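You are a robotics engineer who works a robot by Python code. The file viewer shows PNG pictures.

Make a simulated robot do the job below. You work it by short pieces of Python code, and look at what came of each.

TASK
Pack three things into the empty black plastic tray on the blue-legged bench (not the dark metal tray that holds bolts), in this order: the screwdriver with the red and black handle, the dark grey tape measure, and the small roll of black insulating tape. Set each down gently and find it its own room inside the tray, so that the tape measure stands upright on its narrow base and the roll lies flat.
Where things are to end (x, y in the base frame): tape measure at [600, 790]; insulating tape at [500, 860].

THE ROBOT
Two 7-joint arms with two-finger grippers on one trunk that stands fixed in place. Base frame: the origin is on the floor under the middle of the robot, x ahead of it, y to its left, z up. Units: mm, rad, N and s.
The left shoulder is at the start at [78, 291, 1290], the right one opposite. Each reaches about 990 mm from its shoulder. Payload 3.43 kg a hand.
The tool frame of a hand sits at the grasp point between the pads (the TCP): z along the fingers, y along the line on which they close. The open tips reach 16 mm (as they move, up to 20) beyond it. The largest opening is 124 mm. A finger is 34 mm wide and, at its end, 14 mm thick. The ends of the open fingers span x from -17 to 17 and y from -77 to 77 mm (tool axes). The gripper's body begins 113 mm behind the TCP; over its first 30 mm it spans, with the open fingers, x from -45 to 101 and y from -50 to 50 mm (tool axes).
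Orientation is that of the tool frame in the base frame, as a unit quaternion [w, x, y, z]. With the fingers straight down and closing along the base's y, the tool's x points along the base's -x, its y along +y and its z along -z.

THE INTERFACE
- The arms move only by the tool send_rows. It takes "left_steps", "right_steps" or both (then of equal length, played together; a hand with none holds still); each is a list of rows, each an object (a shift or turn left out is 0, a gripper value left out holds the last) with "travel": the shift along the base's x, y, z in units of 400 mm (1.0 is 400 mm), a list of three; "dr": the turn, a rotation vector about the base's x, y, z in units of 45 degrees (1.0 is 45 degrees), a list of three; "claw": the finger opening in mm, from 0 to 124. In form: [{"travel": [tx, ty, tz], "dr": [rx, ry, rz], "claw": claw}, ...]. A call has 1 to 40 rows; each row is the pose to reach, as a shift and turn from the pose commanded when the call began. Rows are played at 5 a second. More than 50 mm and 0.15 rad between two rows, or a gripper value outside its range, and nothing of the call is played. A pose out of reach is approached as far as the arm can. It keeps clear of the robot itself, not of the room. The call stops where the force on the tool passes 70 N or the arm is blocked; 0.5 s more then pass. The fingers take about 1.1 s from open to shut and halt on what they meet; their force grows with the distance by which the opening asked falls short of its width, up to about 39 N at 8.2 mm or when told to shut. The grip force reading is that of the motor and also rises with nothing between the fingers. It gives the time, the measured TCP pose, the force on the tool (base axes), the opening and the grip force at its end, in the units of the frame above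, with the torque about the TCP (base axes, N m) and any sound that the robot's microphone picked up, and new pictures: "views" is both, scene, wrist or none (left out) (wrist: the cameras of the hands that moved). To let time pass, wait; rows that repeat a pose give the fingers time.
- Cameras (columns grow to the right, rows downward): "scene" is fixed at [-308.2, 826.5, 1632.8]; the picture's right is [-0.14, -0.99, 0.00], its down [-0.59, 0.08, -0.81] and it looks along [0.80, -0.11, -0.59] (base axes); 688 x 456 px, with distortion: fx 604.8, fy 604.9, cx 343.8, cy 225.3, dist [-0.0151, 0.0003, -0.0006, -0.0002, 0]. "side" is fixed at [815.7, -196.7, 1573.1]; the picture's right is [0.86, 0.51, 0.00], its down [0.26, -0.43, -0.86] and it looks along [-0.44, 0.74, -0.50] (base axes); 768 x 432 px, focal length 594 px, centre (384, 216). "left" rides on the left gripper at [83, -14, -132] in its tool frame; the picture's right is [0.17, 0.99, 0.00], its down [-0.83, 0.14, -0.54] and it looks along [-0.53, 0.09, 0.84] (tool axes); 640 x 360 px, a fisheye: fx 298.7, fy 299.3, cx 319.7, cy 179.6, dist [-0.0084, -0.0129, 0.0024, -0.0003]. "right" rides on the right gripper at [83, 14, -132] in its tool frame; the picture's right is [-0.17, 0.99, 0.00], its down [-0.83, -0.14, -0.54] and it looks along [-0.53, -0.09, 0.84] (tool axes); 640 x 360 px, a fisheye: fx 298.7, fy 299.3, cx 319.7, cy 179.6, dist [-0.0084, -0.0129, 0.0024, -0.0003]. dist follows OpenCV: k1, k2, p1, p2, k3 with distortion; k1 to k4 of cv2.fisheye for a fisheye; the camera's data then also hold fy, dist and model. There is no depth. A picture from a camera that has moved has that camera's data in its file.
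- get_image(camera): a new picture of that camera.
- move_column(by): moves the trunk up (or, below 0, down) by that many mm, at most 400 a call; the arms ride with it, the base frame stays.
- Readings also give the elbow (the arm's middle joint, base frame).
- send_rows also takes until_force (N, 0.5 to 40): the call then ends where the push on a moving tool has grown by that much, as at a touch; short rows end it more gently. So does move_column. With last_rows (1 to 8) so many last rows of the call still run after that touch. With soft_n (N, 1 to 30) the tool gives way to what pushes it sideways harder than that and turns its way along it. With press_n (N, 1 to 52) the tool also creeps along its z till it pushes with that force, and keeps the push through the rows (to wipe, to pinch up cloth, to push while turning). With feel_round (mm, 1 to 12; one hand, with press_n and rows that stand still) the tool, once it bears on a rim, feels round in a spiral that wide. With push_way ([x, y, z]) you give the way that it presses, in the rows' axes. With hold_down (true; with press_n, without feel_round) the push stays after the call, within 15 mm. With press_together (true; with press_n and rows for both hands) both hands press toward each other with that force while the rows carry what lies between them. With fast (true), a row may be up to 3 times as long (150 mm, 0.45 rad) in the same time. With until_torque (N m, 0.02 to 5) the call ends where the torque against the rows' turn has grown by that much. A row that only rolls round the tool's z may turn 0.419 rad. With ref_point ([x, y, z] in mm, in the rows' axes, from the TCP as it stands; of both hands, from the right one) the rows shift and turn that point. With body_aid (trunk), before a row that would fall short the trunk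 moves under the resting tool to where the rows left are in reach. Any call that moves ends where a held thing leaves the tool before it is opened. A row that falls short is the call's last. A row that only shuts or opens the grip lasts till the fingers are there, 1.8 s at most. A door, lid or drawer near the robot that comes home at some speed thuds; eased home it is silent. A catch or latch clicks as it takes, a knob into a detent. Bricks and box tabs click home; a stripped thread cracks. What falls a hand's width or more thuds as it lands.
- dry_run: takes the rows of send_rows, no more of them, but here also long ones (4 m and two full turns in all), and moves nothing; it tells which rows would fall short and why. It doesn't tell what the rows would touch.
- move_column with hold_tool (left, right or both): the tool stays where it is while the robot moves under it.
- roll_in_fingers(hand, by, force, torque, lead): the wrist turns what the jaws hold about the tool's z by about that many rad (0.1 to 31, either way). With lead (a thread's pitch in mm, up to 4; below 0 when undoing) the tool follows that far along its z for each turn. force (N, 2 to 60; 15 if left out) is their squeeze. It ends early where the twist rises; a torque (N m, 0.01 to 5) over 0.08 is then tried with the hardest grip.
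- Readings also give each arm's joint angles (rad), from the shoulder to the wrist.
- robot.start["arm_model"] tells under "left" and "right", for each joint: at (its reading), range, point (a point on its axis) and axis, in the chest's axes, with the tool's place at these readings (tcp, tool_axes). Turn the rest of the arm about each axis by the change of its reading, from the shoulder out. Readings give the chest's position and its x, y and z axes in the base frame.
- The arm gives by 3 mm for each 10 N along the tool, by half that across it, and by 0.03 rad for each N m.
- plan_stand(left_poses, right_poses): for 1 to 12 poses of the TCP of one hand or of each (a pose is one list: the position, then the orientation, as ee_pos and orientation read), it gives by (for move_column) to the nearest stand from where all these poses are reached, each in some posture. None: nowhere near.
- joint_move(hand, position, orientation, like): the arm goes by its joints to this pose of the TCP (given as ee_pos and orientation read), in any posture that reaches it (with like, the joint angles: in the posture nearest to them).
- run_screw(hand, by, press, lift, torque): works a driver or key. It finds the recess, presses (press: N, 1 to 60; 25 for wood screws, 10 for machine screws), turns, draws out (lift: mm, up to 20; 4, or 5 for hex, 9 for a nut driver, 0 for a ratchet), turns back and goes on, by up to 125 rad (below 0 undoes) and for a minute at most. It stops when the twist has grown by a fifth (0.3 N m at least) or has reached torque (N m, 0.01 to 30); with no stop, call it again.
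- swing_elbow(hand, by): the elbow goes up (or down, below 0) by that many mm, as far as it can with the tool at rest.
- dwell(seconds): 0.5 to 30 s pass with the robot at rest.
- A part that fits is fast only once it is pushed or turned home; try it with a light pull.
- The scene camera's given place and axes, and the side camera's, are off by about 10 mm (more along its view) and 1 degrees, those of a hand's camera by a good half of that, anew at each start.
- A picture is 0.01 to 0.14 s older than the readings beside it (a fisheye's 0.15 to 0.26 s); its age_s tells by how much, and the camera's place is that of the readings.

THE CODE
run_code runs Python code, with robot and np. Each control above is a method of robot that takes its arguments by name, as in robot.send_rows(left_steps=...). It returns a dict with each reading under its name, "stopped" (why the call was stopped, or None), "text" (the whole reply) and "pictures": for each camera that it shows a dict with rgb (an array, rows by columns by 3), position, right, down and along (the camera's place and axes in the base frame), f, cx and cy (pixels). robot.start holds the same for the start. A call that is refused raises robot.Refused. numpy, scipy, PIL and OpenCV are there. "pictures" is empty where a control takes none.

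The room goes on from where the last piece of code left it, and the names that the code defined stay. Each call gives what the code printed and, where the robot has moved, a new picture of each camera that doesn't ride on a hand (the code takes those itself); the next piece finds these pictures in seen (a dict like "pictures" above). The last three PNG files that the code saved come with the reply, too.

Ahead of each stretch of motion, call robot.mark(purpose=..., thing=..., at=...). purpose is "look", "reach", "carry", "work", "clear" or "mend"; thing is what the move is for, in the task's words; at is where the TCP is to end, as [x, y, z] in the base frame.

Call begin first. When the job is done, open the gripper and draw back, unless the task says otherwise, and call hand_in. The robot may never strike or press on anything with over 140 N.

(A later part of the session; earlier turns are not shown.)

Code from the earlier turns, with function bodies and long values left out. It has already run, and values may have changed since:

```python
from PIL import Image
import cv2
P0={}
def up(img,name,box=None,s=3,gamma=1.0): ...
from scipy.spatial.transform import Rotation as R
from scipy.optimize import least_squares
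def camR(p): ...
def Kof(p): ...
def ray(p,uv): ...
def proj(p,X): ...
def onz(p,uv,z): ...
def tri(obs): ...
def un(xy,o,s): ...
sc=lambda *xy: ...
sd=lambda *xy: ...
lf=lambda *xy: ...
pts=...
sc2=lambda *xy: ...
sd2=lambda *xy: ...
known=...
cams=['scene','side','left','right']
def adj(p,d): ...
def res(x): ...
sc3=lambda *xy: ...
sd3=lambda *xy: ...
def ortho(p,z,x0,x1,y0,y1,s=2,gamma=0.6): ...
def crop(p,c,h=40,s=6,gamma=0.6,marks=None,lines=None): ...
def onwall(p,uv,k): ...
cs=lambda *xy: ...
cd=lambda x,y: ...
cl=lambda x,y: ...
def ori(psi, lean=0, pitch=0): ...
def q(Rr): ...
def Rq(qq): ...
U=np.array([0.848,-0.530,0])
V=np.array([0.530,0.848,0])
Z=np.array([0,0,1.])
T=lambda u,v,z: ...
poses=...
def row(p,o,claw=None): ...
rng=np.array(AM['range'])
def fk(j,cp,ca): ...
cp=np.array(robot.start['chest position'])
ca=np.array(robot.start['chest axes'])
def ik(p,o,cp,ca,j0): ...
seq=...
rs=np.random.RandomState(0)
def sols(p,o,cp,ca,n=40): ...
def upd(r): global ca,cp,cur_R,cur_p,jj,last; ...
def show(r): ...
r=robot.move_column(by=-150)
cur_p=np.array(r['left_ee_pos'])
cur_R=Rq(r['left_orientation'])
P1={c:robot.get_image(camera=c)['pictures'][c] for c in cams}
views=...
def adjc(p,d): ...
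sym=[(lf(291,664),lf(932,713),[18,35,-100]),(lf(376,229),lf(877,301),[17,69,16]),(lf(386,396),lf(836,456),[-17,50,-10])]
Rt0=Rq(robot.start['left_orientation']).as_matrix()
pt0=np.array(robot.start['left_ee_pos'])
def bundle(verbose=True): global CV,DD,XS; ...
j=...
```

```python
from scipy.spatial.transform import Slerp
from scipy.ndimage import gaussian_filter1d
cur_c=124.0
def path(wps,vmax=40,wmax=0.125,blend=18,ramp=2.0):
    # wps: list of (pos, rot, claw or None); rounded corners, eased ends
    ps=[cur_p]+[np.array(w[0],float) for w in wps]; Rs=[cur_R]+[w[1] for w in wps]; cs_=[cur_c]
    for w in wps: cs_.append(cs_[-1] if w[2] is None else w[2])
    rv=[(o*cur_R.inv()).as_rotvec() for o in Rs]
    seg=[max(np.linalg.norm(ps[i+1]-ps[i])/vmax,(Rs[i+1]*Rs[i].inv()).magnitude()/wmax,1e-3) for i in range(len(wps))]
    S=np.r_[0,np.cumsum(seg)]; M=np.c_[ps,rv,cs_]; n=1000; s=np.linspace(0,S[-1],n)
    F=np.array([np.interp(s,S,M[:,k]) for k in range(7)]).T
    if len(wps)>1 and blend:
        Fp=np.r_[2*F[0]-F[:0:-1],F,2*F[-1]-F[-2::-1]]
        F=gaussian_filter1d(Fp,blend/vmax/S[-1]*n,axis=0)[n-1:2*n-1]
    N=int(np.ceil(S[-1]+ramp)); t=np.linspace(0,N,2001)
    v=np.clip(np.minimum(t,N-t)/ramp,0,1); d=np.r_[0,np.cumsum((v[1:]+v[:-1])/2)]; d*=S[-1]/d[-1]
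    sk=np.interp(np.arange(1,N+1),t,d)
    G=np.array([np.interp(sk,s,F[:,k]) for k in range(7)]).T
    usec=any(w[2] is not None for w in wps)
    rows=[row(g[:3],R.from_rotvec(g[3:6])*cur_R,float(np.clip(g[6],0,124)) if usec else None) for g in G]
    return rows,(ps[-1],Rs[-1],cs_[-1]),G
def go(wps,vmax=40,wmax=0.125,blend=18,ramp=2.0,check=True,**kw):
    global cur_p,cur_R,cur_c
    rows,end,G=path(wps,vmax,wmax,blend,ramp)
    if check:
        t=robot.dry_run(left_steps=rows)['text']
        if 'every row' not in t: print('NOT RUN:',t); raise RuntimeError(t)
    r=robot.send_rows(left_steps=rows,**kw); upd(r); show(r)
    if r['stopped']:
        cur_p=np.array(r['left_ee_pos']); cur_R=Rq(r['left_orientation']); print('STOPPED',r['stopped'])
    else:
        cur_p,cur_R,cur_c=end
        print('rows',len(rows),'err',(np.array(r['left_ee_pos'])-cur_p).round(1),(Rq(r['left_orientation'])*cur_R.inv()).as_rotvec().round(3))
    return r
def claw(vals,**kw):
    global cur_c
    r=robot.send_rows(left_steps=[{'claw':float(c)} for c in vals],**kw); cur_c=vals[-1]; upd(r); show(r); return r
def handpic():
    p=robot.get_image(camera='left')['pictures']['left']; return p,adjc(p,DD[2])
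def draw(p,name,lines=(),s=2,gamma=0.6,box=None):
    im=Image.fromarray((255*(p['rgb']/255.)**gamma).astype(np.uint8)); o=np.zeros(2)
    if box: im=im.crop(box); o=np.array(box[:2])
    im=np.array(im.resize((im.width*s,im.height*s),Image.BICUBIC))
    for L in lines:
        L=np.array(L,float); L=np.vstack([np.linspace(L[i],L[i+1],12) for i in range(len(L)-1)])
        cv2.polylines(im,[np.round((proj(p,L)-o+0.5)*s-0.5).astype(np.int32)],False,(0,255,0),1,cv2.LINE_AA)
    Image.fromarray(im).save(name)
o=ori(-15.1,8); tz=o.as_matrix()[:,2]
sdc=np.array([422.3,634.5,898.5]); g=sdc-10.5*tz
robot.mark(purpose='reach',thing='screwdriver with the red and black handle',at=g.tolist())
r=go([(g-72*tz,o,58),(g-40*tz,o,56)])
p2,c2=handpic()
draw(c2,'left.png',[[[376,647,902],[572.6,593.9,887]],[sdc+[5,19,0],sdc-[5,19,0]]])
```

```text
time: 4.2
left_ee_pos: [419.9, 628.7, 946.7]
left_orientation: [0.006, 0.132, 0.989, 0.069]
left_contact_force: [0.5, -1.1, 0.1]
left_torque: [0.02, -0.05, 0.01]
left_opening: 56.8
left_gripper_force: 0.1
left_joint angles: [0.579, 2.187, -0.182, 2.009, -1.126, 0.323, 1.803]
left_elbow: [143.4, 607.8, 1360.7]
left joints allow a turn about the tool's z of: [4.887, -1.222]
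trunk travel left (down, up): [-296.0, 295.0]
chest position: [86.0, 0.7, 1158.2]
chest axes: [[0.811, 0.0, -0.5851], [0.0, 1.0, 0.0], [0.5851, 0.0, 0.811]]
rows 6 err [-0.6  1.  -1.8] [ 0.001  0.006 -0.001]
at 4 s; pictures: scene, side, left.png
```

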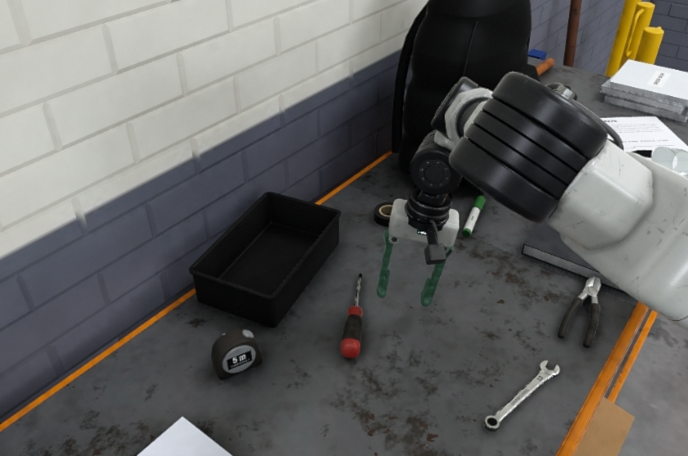

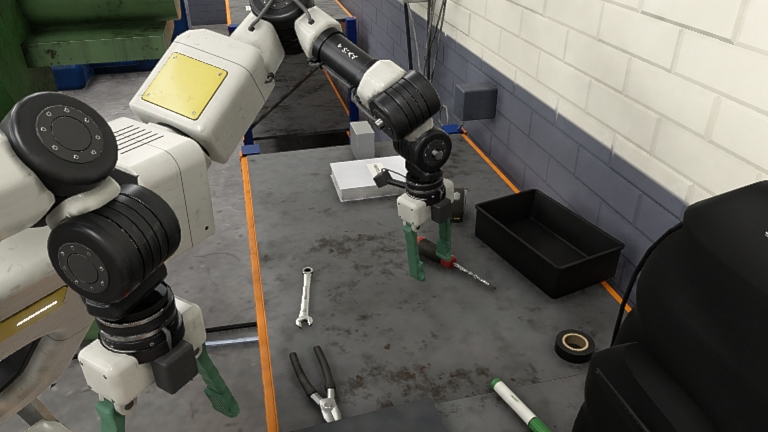

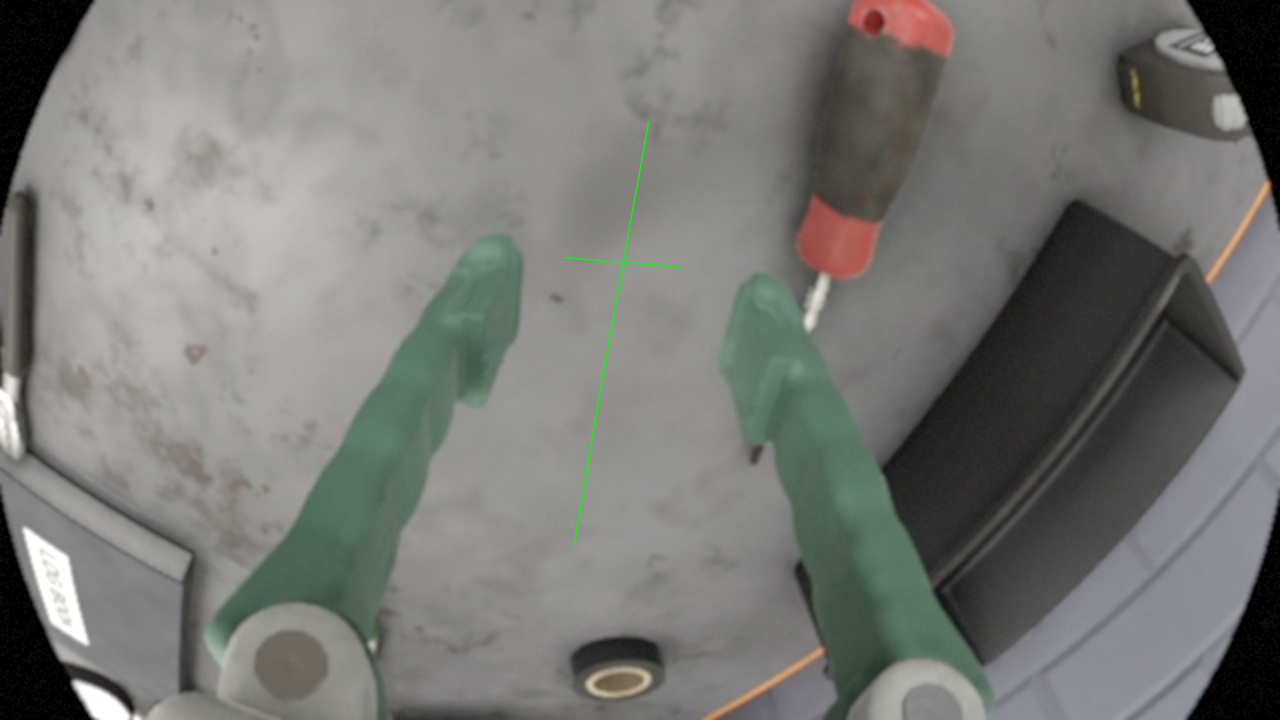

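```python
def fixedpics():
    return {c:adjc(robot.get_image(camera=c)['pictures'][c],DD[i]) for i,c in enumerate(['scene','side'])}
F=fixedpics(); p2,c2=handpic(); F['L']=c2
views['L2']=('left',p2)
for k,uv in dict(roll=(618,682),A=(1185,258),B=(1242,377),Ab=(1076,201),Db=(797,567),rust=(195,353),l1=(67,554),l2=(23,527),l4=(88,646)).items():
    pts[k]['L2']=lf(*uv); print(k,(proj(c2,XS[k])-lf(*uv)).round(1))
Image.fromarray(np.vstack([ortho(F[c],898,320,580,650,750,s=4) for c in ['scene','side','L']])).save('a.png')
Image.fromarray(np.hstack([crop(F[c],[440,695,898],h=50,s=6) for c in ['scene','side']])).save('b.png')
draw(c2,'left.png')
```

```text
roll [ 1.  -0.9]
A [-0.3  0.7]
B [ 0.2 -2. ]
Ab [-1.3 -1. ]
Db [-0.2  0.3]
rust [ 1.4 -0.2]
l1 [2.2 1.1]
l2 [ 2.1 -0.9]
l4 [ 1.9 -0.6]
crop origin 313 254 s 6
crop origin 403 216 s 6
at 4 s; pictures: a.png, b.png, left.png
```

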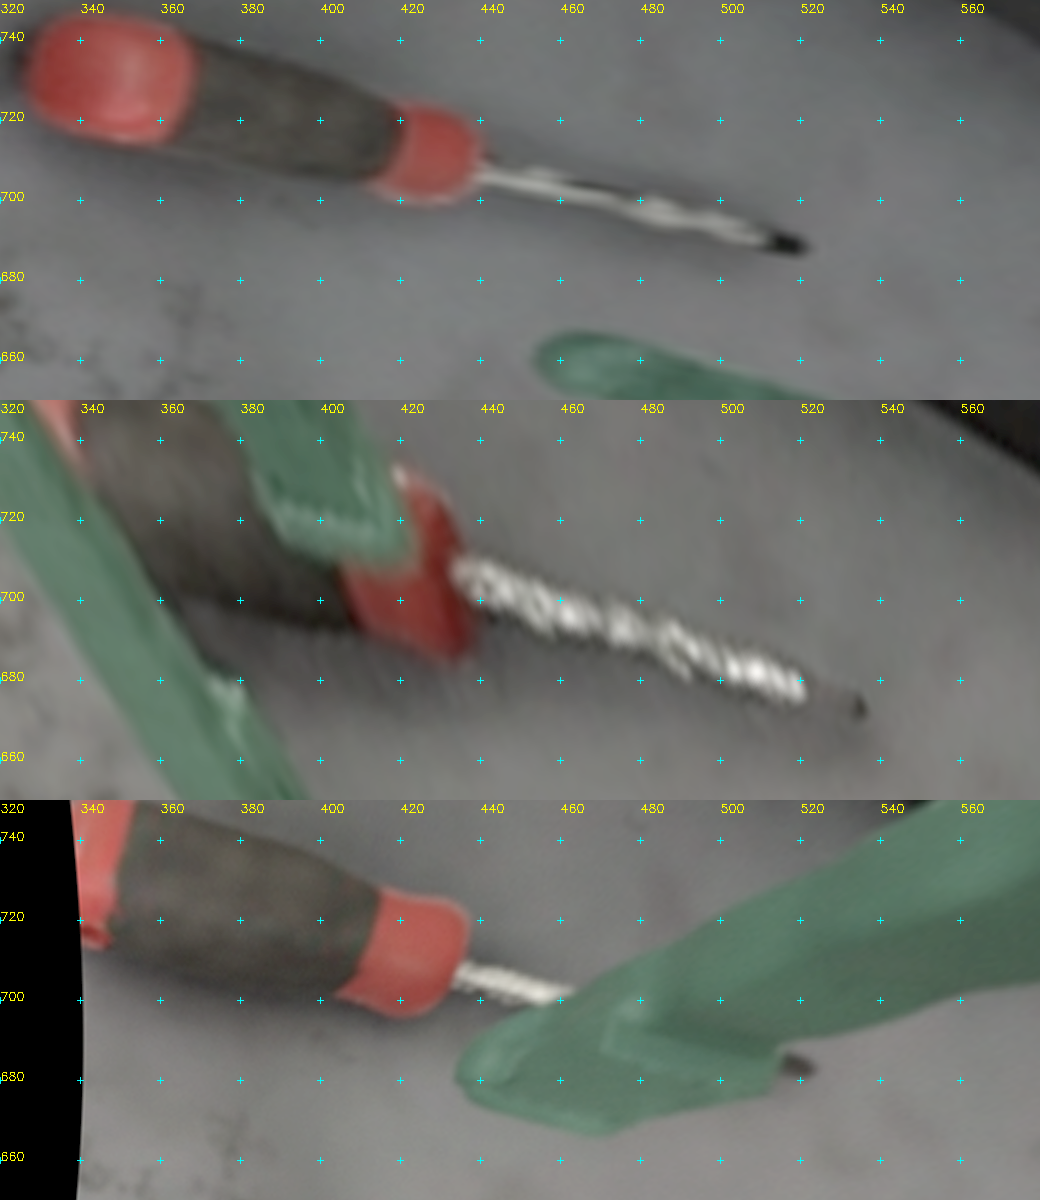

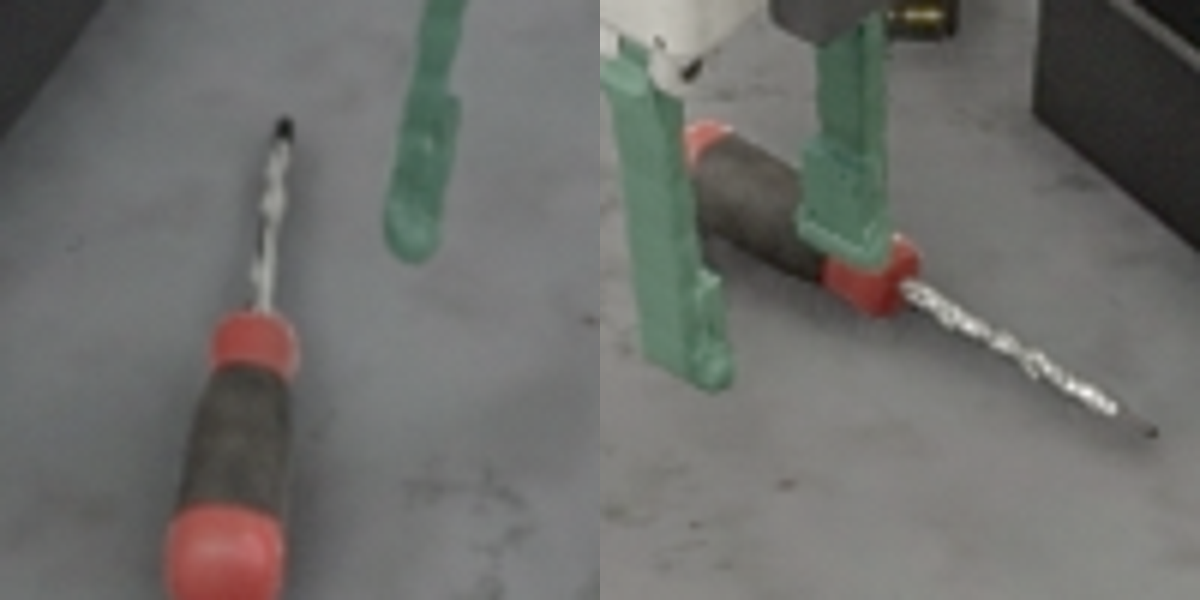

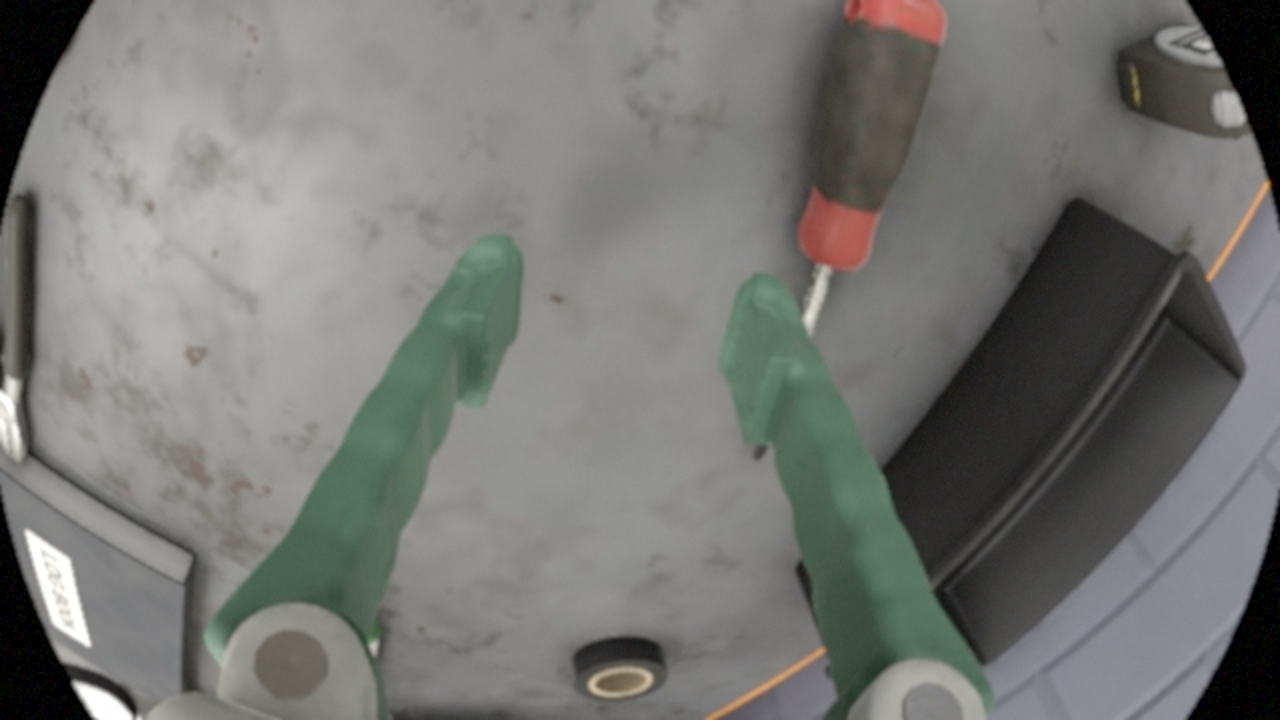

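```python
for k,uv in dict(roll=(620,683),A=(1186,257),B=(1244,375),Ab=(1077,199),Db=(799,567),rust=(196,355),l1=(69,556),l2=(25,529),l4=(90,648)).items():
    pts[k]['L2']=lf(*uv); print(k,(proj(c2,XS[k])-lf(*uv)).round(1))
F=fixedpics(); p3,c3=handpic(); F['L']=c3
Image.fromarray(np.vstack([ortho(p,898,320,580,660,760,s=4) for p in [F['scene'],c2,c3]])).save('a.png')
print(tri([(F['scene'],un((285,118),(313,254),6)),(F['side'],un((557,433),(403,216),6)),(c2,lf(758,458))]))
print(tri([(F['side'],un((305,288),(403,216),6)),(c2,lf(825,265))]))
print(p2['position'],p3['position'])
```

```text
roll [ 0.  -1.4]
A [-0.8  1.2]
B [-0.8 -1. ]
Ab [-1.8  0. ]
Db [-1.2  0.3]
rust [ 0.9 -1.2]
l1 [1.2 0.1]
l2 [ 1.1 -1.9]
l4 [ 0.9 -1.6]
(array([532.24419525, 686.09459196, 888.46899601]), [array([ 0. , -0.1]), array([0.1, 0. ]), array([-0. , -0.2])])
(array([434.5181024 , 707.36418956, 896.45497556]), [array([ 0.2, -0.1]), array([-0.4, -0.3])])
[ 333.7  619.4 1077.4] [ 333.7  619.4 1077.4]
at 4 s; pictures: a.png
```

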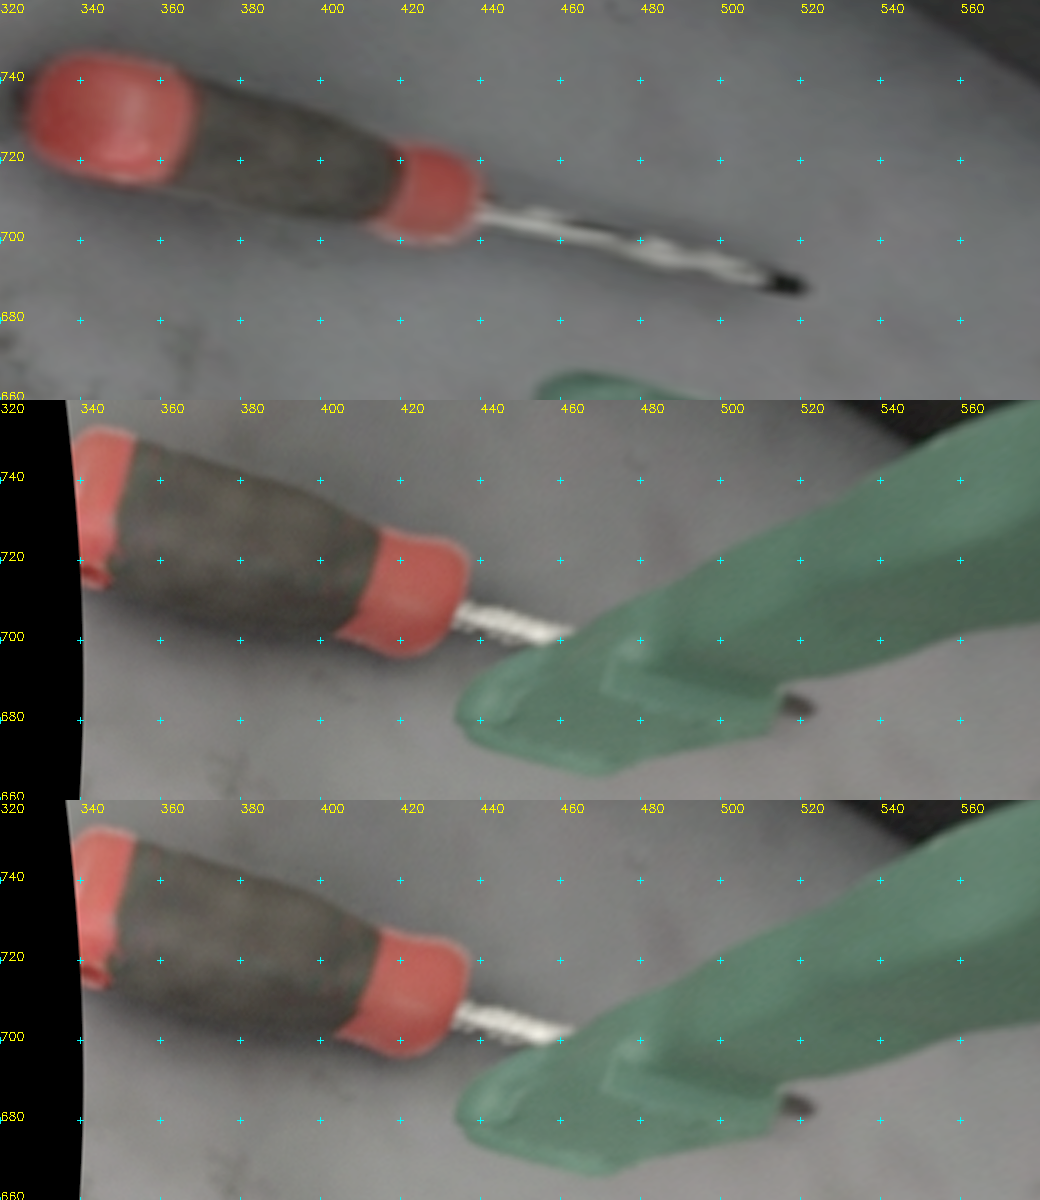

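```python
cur_p=cur_p+[0.4,1.4,-2.3]
o=ori(-12.8,8); tz=o.as_matrix()[:,2]
sdc=np.array([380,720,899.5]); g=sdc-10*tz
robot.mark(purpose='reach',thing='screwdriver with the red and black handle',at=g.tolist())
r=go([((cur_p+g-40*tz)/2+[0,0,10],o,None),(g-38*tz,o,None)],vmax=30)
```

```text
time: 5.8
left_ee_pos: [376.4, 712.7, 947.5]
left_orientation: [0.007, 0.112, 0.991, 0.067]
left_contact_force: [-0.3, -0.4, -0.2]
left_torque: [0.03, -0.01, 0.02]
left_opening: 56.8
left_gripper_force: 0.1
left_joint angles: [0.773, 2.162, -0.457, 1.866, -1.127, 0.344, 1.567]
left_elbow: [103.0, 617.3, 1352.5]
left joints allow a turn about the tool's z of: [4.712, -1.396]
trunk travel left (down, up): [-296.0, 295.0]
chest position: [85.8, 0.8, 1158.2]
chest axes: [[0.811, -0.0001, -0.585], [0.0, 1.0, -0.0001], [0.585, 0.0, 0.811]]
rows 6 err [-2.1 -0.8  0.5] [-0.004  0.002 -0.002]
at 6 s; pictures: scene, side
```

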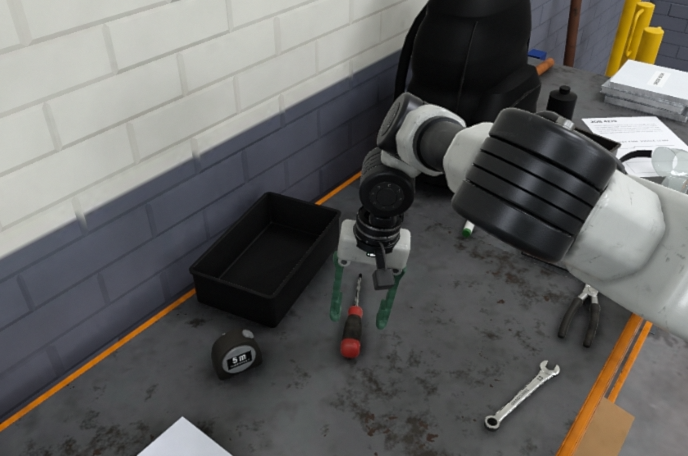

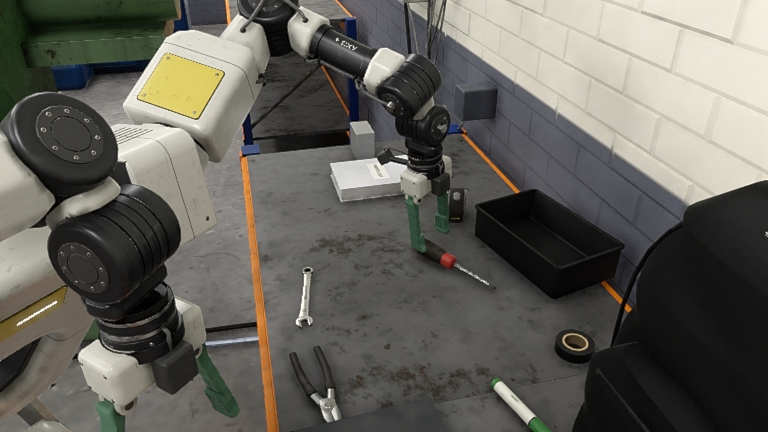

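```python
p3,c3=handpic()
draw(c3,'left.png',[[[333.1,730.2,903],[532.2,686.1,888.5]],[sdc+[3.6,16,0],sdc-[3.6,16,0]]])
print(robot.get_image(camera='left')['text'])
```

```text
taken
at 6 s; pictures: left.png
```

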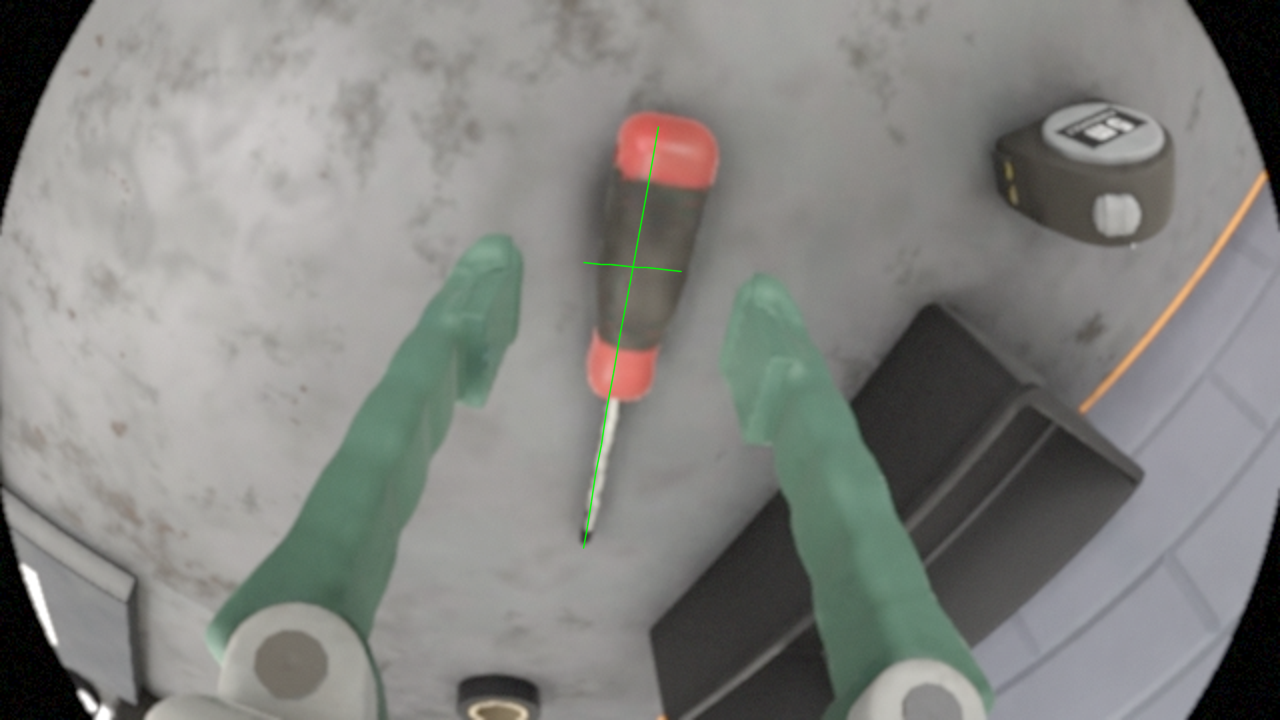

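```python
views['L3']=('left',p3)
for k,uv in dict(A=(1028,387),B=(1142,475),Ab=(934,303),Db=(650,633),rust=(119,429),btn=(1118,215),l1=(37,577),l2=(22,563),l4=(57,645)).items(): pts[k]['L3']=lf(*uv)
pts['tip2']=dict(scene=un((285,118),(313,254),6),side=un((557,433),(403,216),6),L2=lf(758,458),L3=lf(585,544))
bundle(False)
c3=CV['L3']
for uv,z in [((667,150),902),((648,268),899.5),((622,372),897.5),((585,544),888.5)]: print(onz(c3,lf(*uv),z).round(1))
sdc=onz(c3,lf(646,268),899.5)
o=ori(-13.8,8); tz=o.as_matrix()[:,2]; g=sdc-10*tz; print(g)
assert np.linalg.norm(sdc-[380,723,899.5])<5
robot.mark(purpose='reach',thing='screwdriver with the red and black handle',at=g.tolist())
r=go([(g,o,48)],vmax=16,ramp=1.5)
if abs(r['left_contact_force'][2])<8:
    r=claw([22,22])
```

```text
[[-1.9163 -0.1233  9.979  -0.0067 -0.0041 -0.0073]
 [ 1.5741  2.4107  0.7968 -0.0001 -0.0025 -0.0018]
 [ 3.9078  5.1084  3.5718  0.005   0.0038  0.0039]
 [ 1.1281  0.7934 -3.9024 -0.0039  0.0007 -0.0016]] 56.18562085819696 [  12.7   39.6 -106.2   13.7   74.2   18.9  -13.2   57.3  -21.8]
tip [572.3 594.5 886.6] 
roll [703.8 600.3 901.5] 
A [414.9 851.3 954.4] 
B [497.6 983.9 956.1] 
C [719.4 846.5 956.8] 
D [635.7 711.6 956.6] 
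Ab [418.7 851.3 884. ] 
Db [633.6 716.5 884.9] 
btn [352.5 888.1 943.8] 
hole [389.6 647.4 913.3] 
ring [190.9 548.3 888.2] 
mark [623.8 457.  891.1] 
rust [433.7 450.  880.5] 
l1 [534.5 266.5 907.3] 
l2 [507.4 236.8 907.5] 
l3 [617.9 136.8 908.7] 
l4 [646.3 165.1 908.3] 
paper [1085.7   -2.8  885. ] 
tip2 [531.5 686.9 887.6] 
[342.  732.1 902. ]
[382.1 724.5 899.5]
[423.8 712.9 897.5]
[530.3 686.9 888.5]
[381.6924245  722.44778786 909.40268069]
time: 7.0
left_ee_pos: [380.1, 722.2, 910.6]
left_orientation: [0.006, 0.116, 0.991, 0.067]
left_contact_force: [0.9, -0.4, 1.1]
left_torque: [-0.02, 0.0, 0.0]
left_opening: 48.9
left_gripper_force: 0.0
left_joint angles: [0.731, 2.1, -0.476, 1.84, -1.093, 0.281, 1.552]
left_elbow: [112.0, 630.2, 1329.0]
left joints allow a turn about the tool's z of: [4.712, -1.396]
trunk travel left (down, up): [-296.0, 295.0]
chest position: [85.7, 0.7, 1158.2]
chest axes: [[0.8111, 0.0, -0.5849], [0.0, 1.0, 0.0], [0.5849, 0.0, 0.8111]]
rows 4 err [-1.6 -0.2  1.2] [-0.004  0.005  0.008]
time: 8.2
left_ee_pos: [380.2, 722.1, 910.2]
left_orientation: [0.006, 0.116, 0.991, 0.067]
left_contact_force: [0.9, 0.2, -0.1]
left_mean force: [0.01, -0.02, 0.15]
left_torque: [0.01, -0.03, 0.04]
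left_opening: 29.7
left_gripper_force: 30.4
left_joint angles: [0.731, 2.098, -0.476, 1.84, -1.091, 0.281, 1.552]
left_elbow: [112.0, 630.2, 1329.0]
left joints allow a turn about the tool's z of: [4.712, -1.396]
trunk travel left (down, up): [-296.0, 295.0]
chest position: [85.9, 0.7, 1158.2]
chest axes: [[0.811, 0.0, -0.585], [0.0, 1.0, 0.0], [0.585, 0.0, 0.811]]
at 8 s; pictures: scene, side
```

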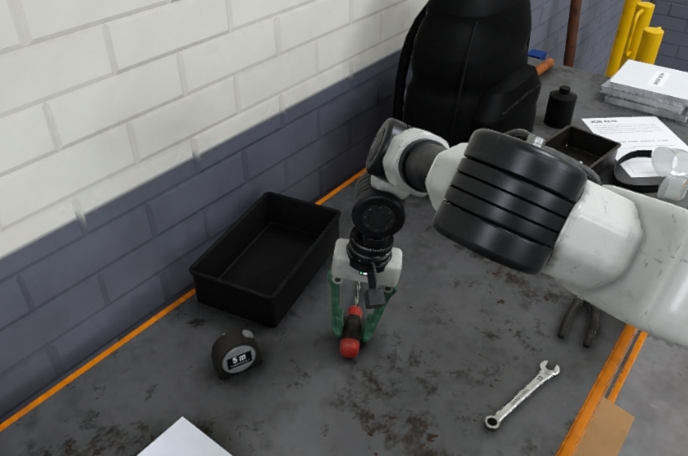

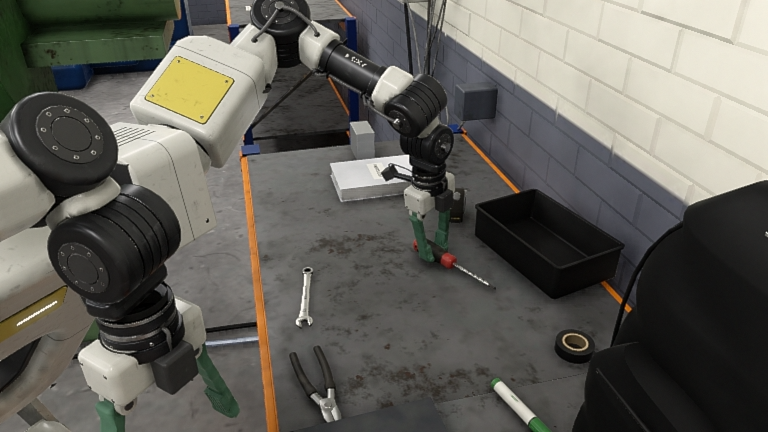

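```python
p4,c4=handpic(); draw(c4,'a.png')
TC=np.array([566.9,848.3,0])
o2=ori(-32,8)
robot.mark(purpose='carry',thing='screwdriver with the red and black handle',at=T(-52,29,912).tolist())
r=go([(cur_p+[2,4,70],cur_R,None),([425,770,1015],ori(-19,8),None),(T(-60,15,1012),ori(-31,8),None),(T(-52,27,992),o2,None)],vmax=34)
```

```text
time: 11.1
left_ee_pos: [537.6, 899.0, 991.8]
left_orientation: [0.018, 0.273, 0.96, 0.067]
left_contact_force: [0.5, -0.1, -1.6]
left_torque: [0.0, 0.04, 0.04]
left_opening: 29.7
left_gripper_force: 29.9
left_joint angles: [-0.342, 2.307, -0.3, 0.557, -0.564, 1.222, 1.164]
left_elbow: [326.5, 582.2, 1266.6]
left joints allow a turn about the tool's z of: [5.411, -2.094]
trunk travel left (down, up): [-296.0, 295.0]
chest position: [86.0, 0.7, 1158.1]
chest axes: [[0.8109, -0.0001, -0.5852], [0.0001, 1.0, 0.0], [0.5852, 0.0, 0.8109]]
rows 12 err [ 0.5  0.2 -0.2] [0.    0.002 0.005]
at 11 s; pictures: scene, side, a.png
```

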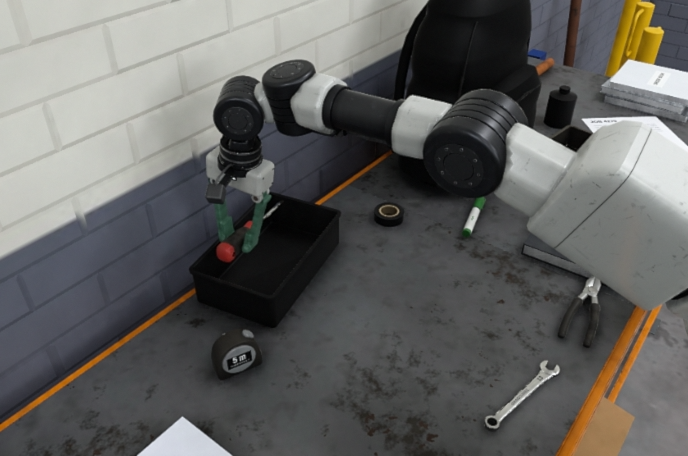

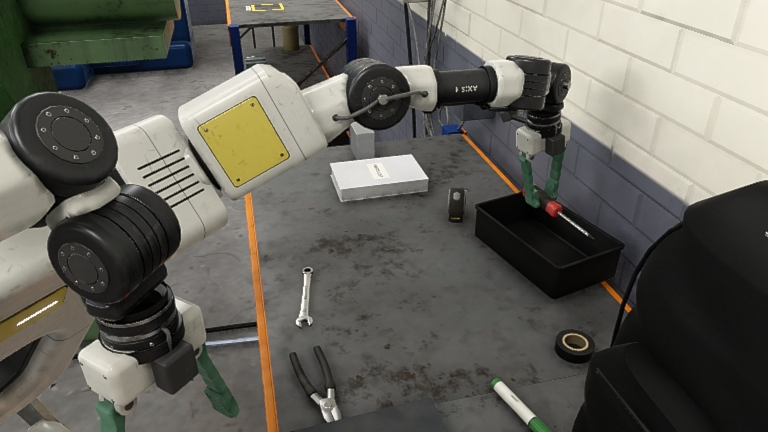

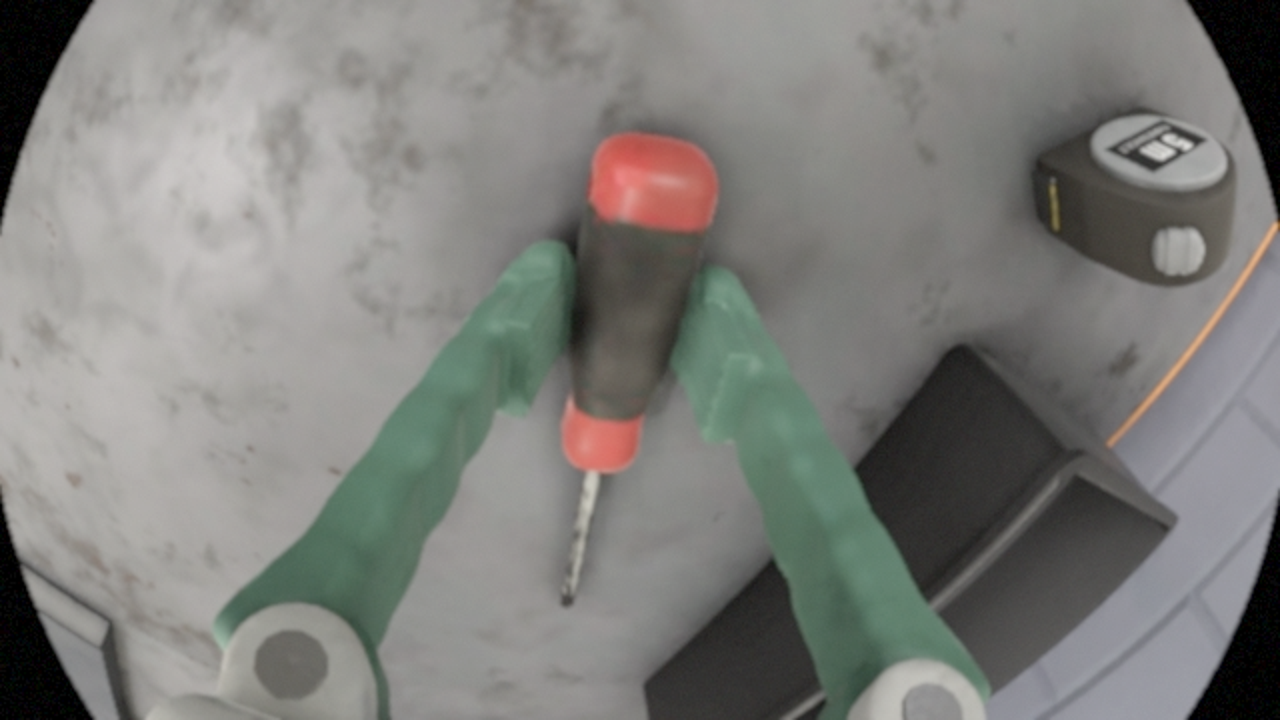

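```python
p5,c5=handpic()
rect=lambda a,b,z:[T(-a,-b,z),T(a,-b,z),T(a,b,z),T(-a,b,z),T(-a,-b,z)]
draw(c5,'a.png',[rect(130.5,79,956),rect(124,72,887)],gamma=0.5)
draw(c5,'b.png',gamma=0.45)
```

```text
at 11 s; pictures: a.png, b.png
```

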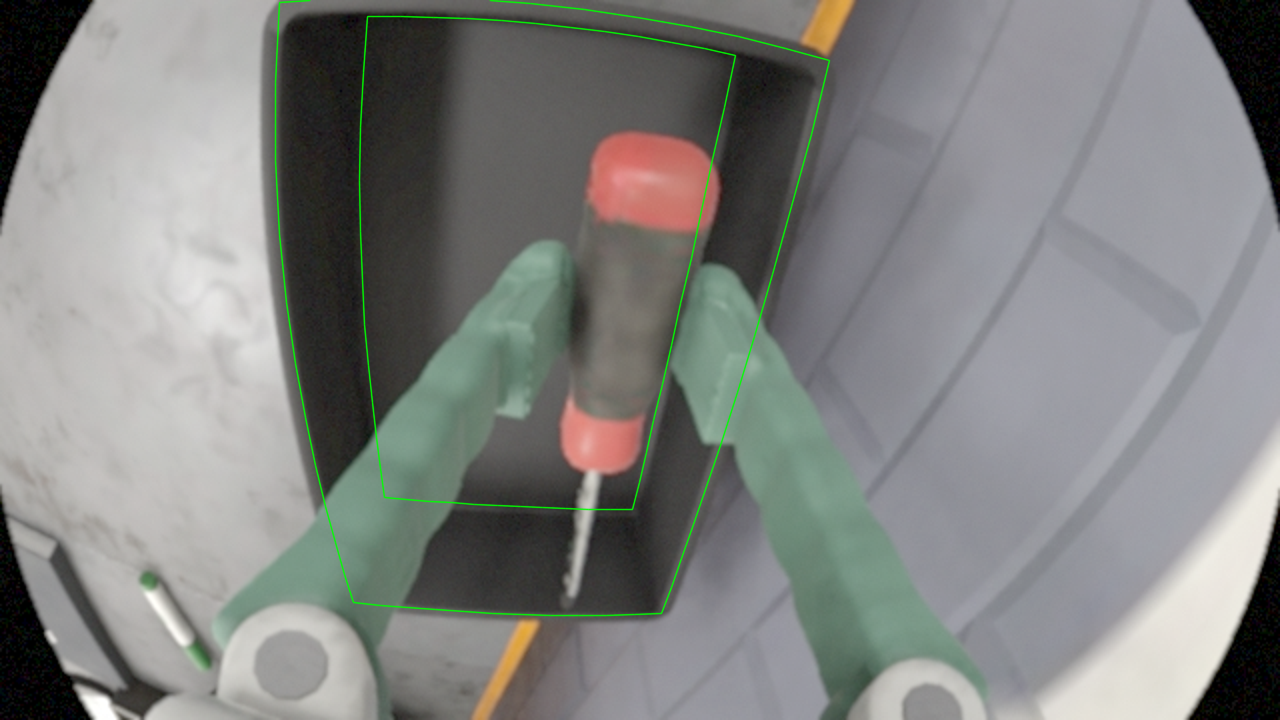

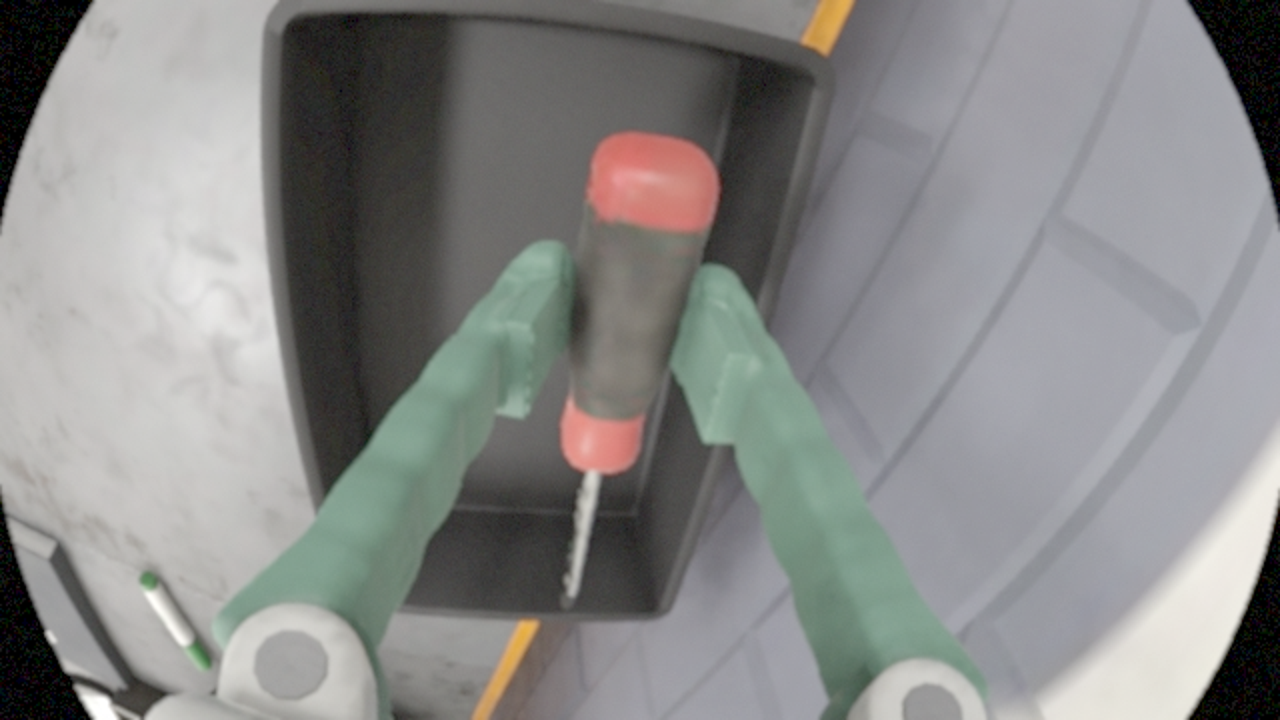

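```python
uv_=lambda X: np.array([(np.array(X)-TC)@U,(np.array(X)-TC)@V,X[2]]).round(1)
for a in [(282,200),(305,400),(785,200),(690,520),(500,20),(520,608)]: print('rim',uv_(onz(c5,lf(*a),956)))
for a in [(353,200),(727,110),(640,514),(480,510)]: print('floor',uv_(onz(c5,lf(*a),887)))
r=go([(T(-52,31,921),o2,None)],vmax=22,ramp=1.5)
r=go([(T(-52,31,908),o2,None)],vmax=2.5,ramp=0.5,until_force=2.0)
```

```text
rim [-70.6 -77.1 956. ]
rim [  3.7 -77.4 956. ]
rim [-84.6  76.3 956. ]
rim [ 56.6  77.  956. ]
rim [-125.1  -14.5  956. ]
rim [125.1   6.5 956. ]
floor [-47.6 -74.9 887. ]
floor [-100.6   73.6  887. ]
floor [127.9  77.3 887. ]
floor [129.1 -16.2 887. ]
time: 12.5
left_ee_pos: [538.4, 900.8, 920.5]
left_orientation: [0.018, 0.273, 0.96, 0.067]
left_contact_force: [0.2, 0.2, -0.3]
left_torque: [0.06, 0.04, 0.03]
left_opening: 29.7
left_gripper_force: 30.6
left_joint angles: [-0.438, 2.253, -0.187, 0.595, -0.524, 1.098, 1.199]
left_elbow: [328.6, 596.1, 1233.3]
left joints allow a turn about the tool's z of: [5.411, -2.094]
trunk travel left (down, up): [-296.0, 295.0]
chest position: [86.0, 0.7, 1158.1]
chest axes: [[0.8109, 0.0, -0.5851], [0.0, 1.0, 0.0], [0.5851, 0.0, 0.8109]]
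rows 5 err [-0.8 -1.3 -0.5] [0.    0.002 0.005]
time: 14.0
left_ee_pos: [539.6, 900.7, 913.9]
left_orientation: [0.018, 0.273, 0.96, 0.067]
left_contact_force: [0.5, 0.4, -0.1]
left_torque: [0.04, 0.06, -0.01]
left_opening: 29.7
left_gripper_force: 30.2
left_joint angles: [-0.449, 2.25, -0.175, 0.602, -0.52, 1.084, 1.203]
left_elbow: [324.4, 592.9, 1235.3]
left joints allow a turn about the tool's z of: [5.411, -2.094]
trunk travel left (down, up): [-296.0, 295.0]
chest position: [86.0, 0.7, 1158.1]
chest axes: [[0.8109, 0.0, -0.5851], [0.0, 1.0, 0.0], [0.5851, 0.0, 0.8109]]
stopped in row 5 (left hand): the force on the tool changed by as much as was asked; the commanded pose now lies on the row's line, as far along as the tool got
STOPPED stopped in row 5 (left hand): the force on the tool changed by as much as was asked; the commanded pose now lies on the row's line, as far along as the tool got
at 14 s; pictures: scene, side
```

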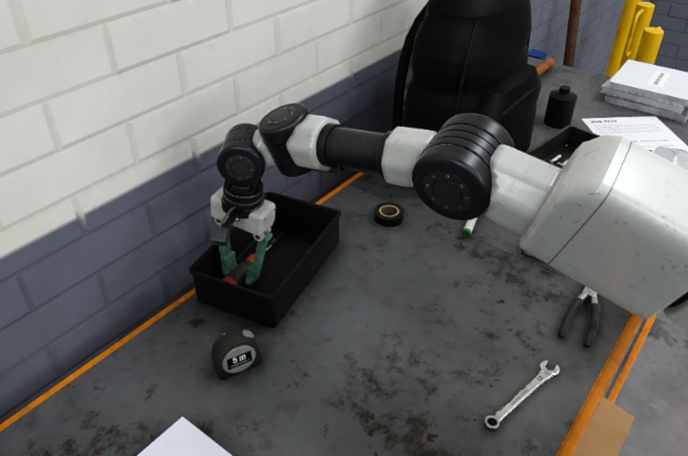

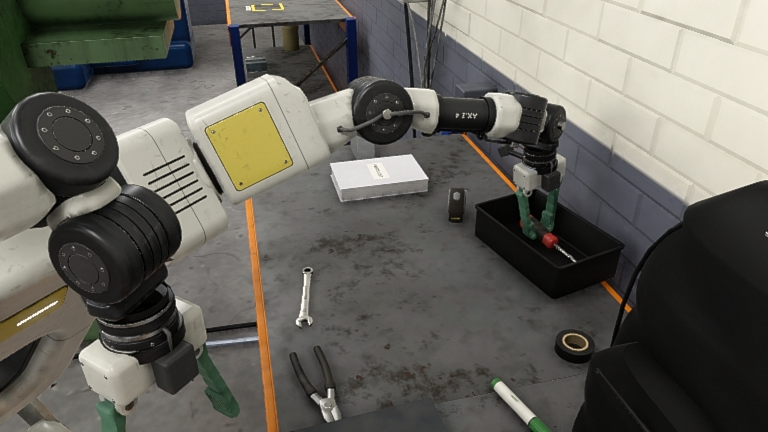

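```python
cur_p=T(-52,31,913.9); cur_R=o2
robot.mark(purpose='clear',thing='screwdriver with the red and black handle',at=T(-52,20,995).tolist())
r=claw([40])
F=fixedpics()
def tmlines(c,psi,L=35,W=16,H=67,z0=883):
    a=np.array([np.cos(np.radians(psi)),np.sin(np.radians(psi)),0]); b=np.array([-a[1],a[0],0]); c=np.array([c[0],c[1],z0])
    th=np.linspace(0,np.pi,10)
    prof=[(L,0)]+[(L*np.cos(t),H-L+L*np.sin(t)) for t in th]+[(-L,0),(L,0)]
    return [[c+a*x+Z*z+b*s*W for x,z in prof] for s in (-1,1)]+[[c+a*x-b*W,c+a*x+b*W] for x in (-L,L)]
Ls=tmlines((346.5,910),-68.5)
cc=[346,910,916]
Image.fromarray(np.vstack([np.hstack([crop(p,cc,h=36,s=6,lines=Ls) for p in [F['scene'],F['side'],CV['left']]]),
 np.hstack([crop(p,cc,h=72,s=3,lines=Ls) for p in [CV['L1'],CV['L3'],c4]])])).save('a.png')
```

```text
time: 14.8
left_ee_pos: [539.6, 900.9, 913.7]
left_orientation: [0.018, 0.273, 0.96, 0.067]
left_contact_force: [-0.4, 0.2, 1.0]
left_mean force: [0.24, 0.03, -0.2]
left_torque: [-0.07, 0.0, 0.02]
left_opening: 40.4
left_gripper_force: 0.0
left_joint angles: [-0.449, 2.25, -0.175, 0.602, -0.52, 1.084, 1.204]
left_elbow: [328.3, 591.8, 1230.4]
left joints allow a turn about the tool's z of: [5.411, -2.094]
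trunk travel left (down, up): [-296.0, 295.0]
chest position: [85.9, 0.7, 1158.1]
chest axes: [[0.811, 0.0, -0.5851], [0.0, 1.0, 0.0], [0.5851, 0.0, 0.811]]
crop origin 199 314 s 6
crop origin 421 165 s 6
crop origin 512 28 s 6
crop origin 540 21 s 3
crop origin 479 14 s 3
crop origin 506 26 s 3
at 15 s; pictures: scene, side, a.png
```

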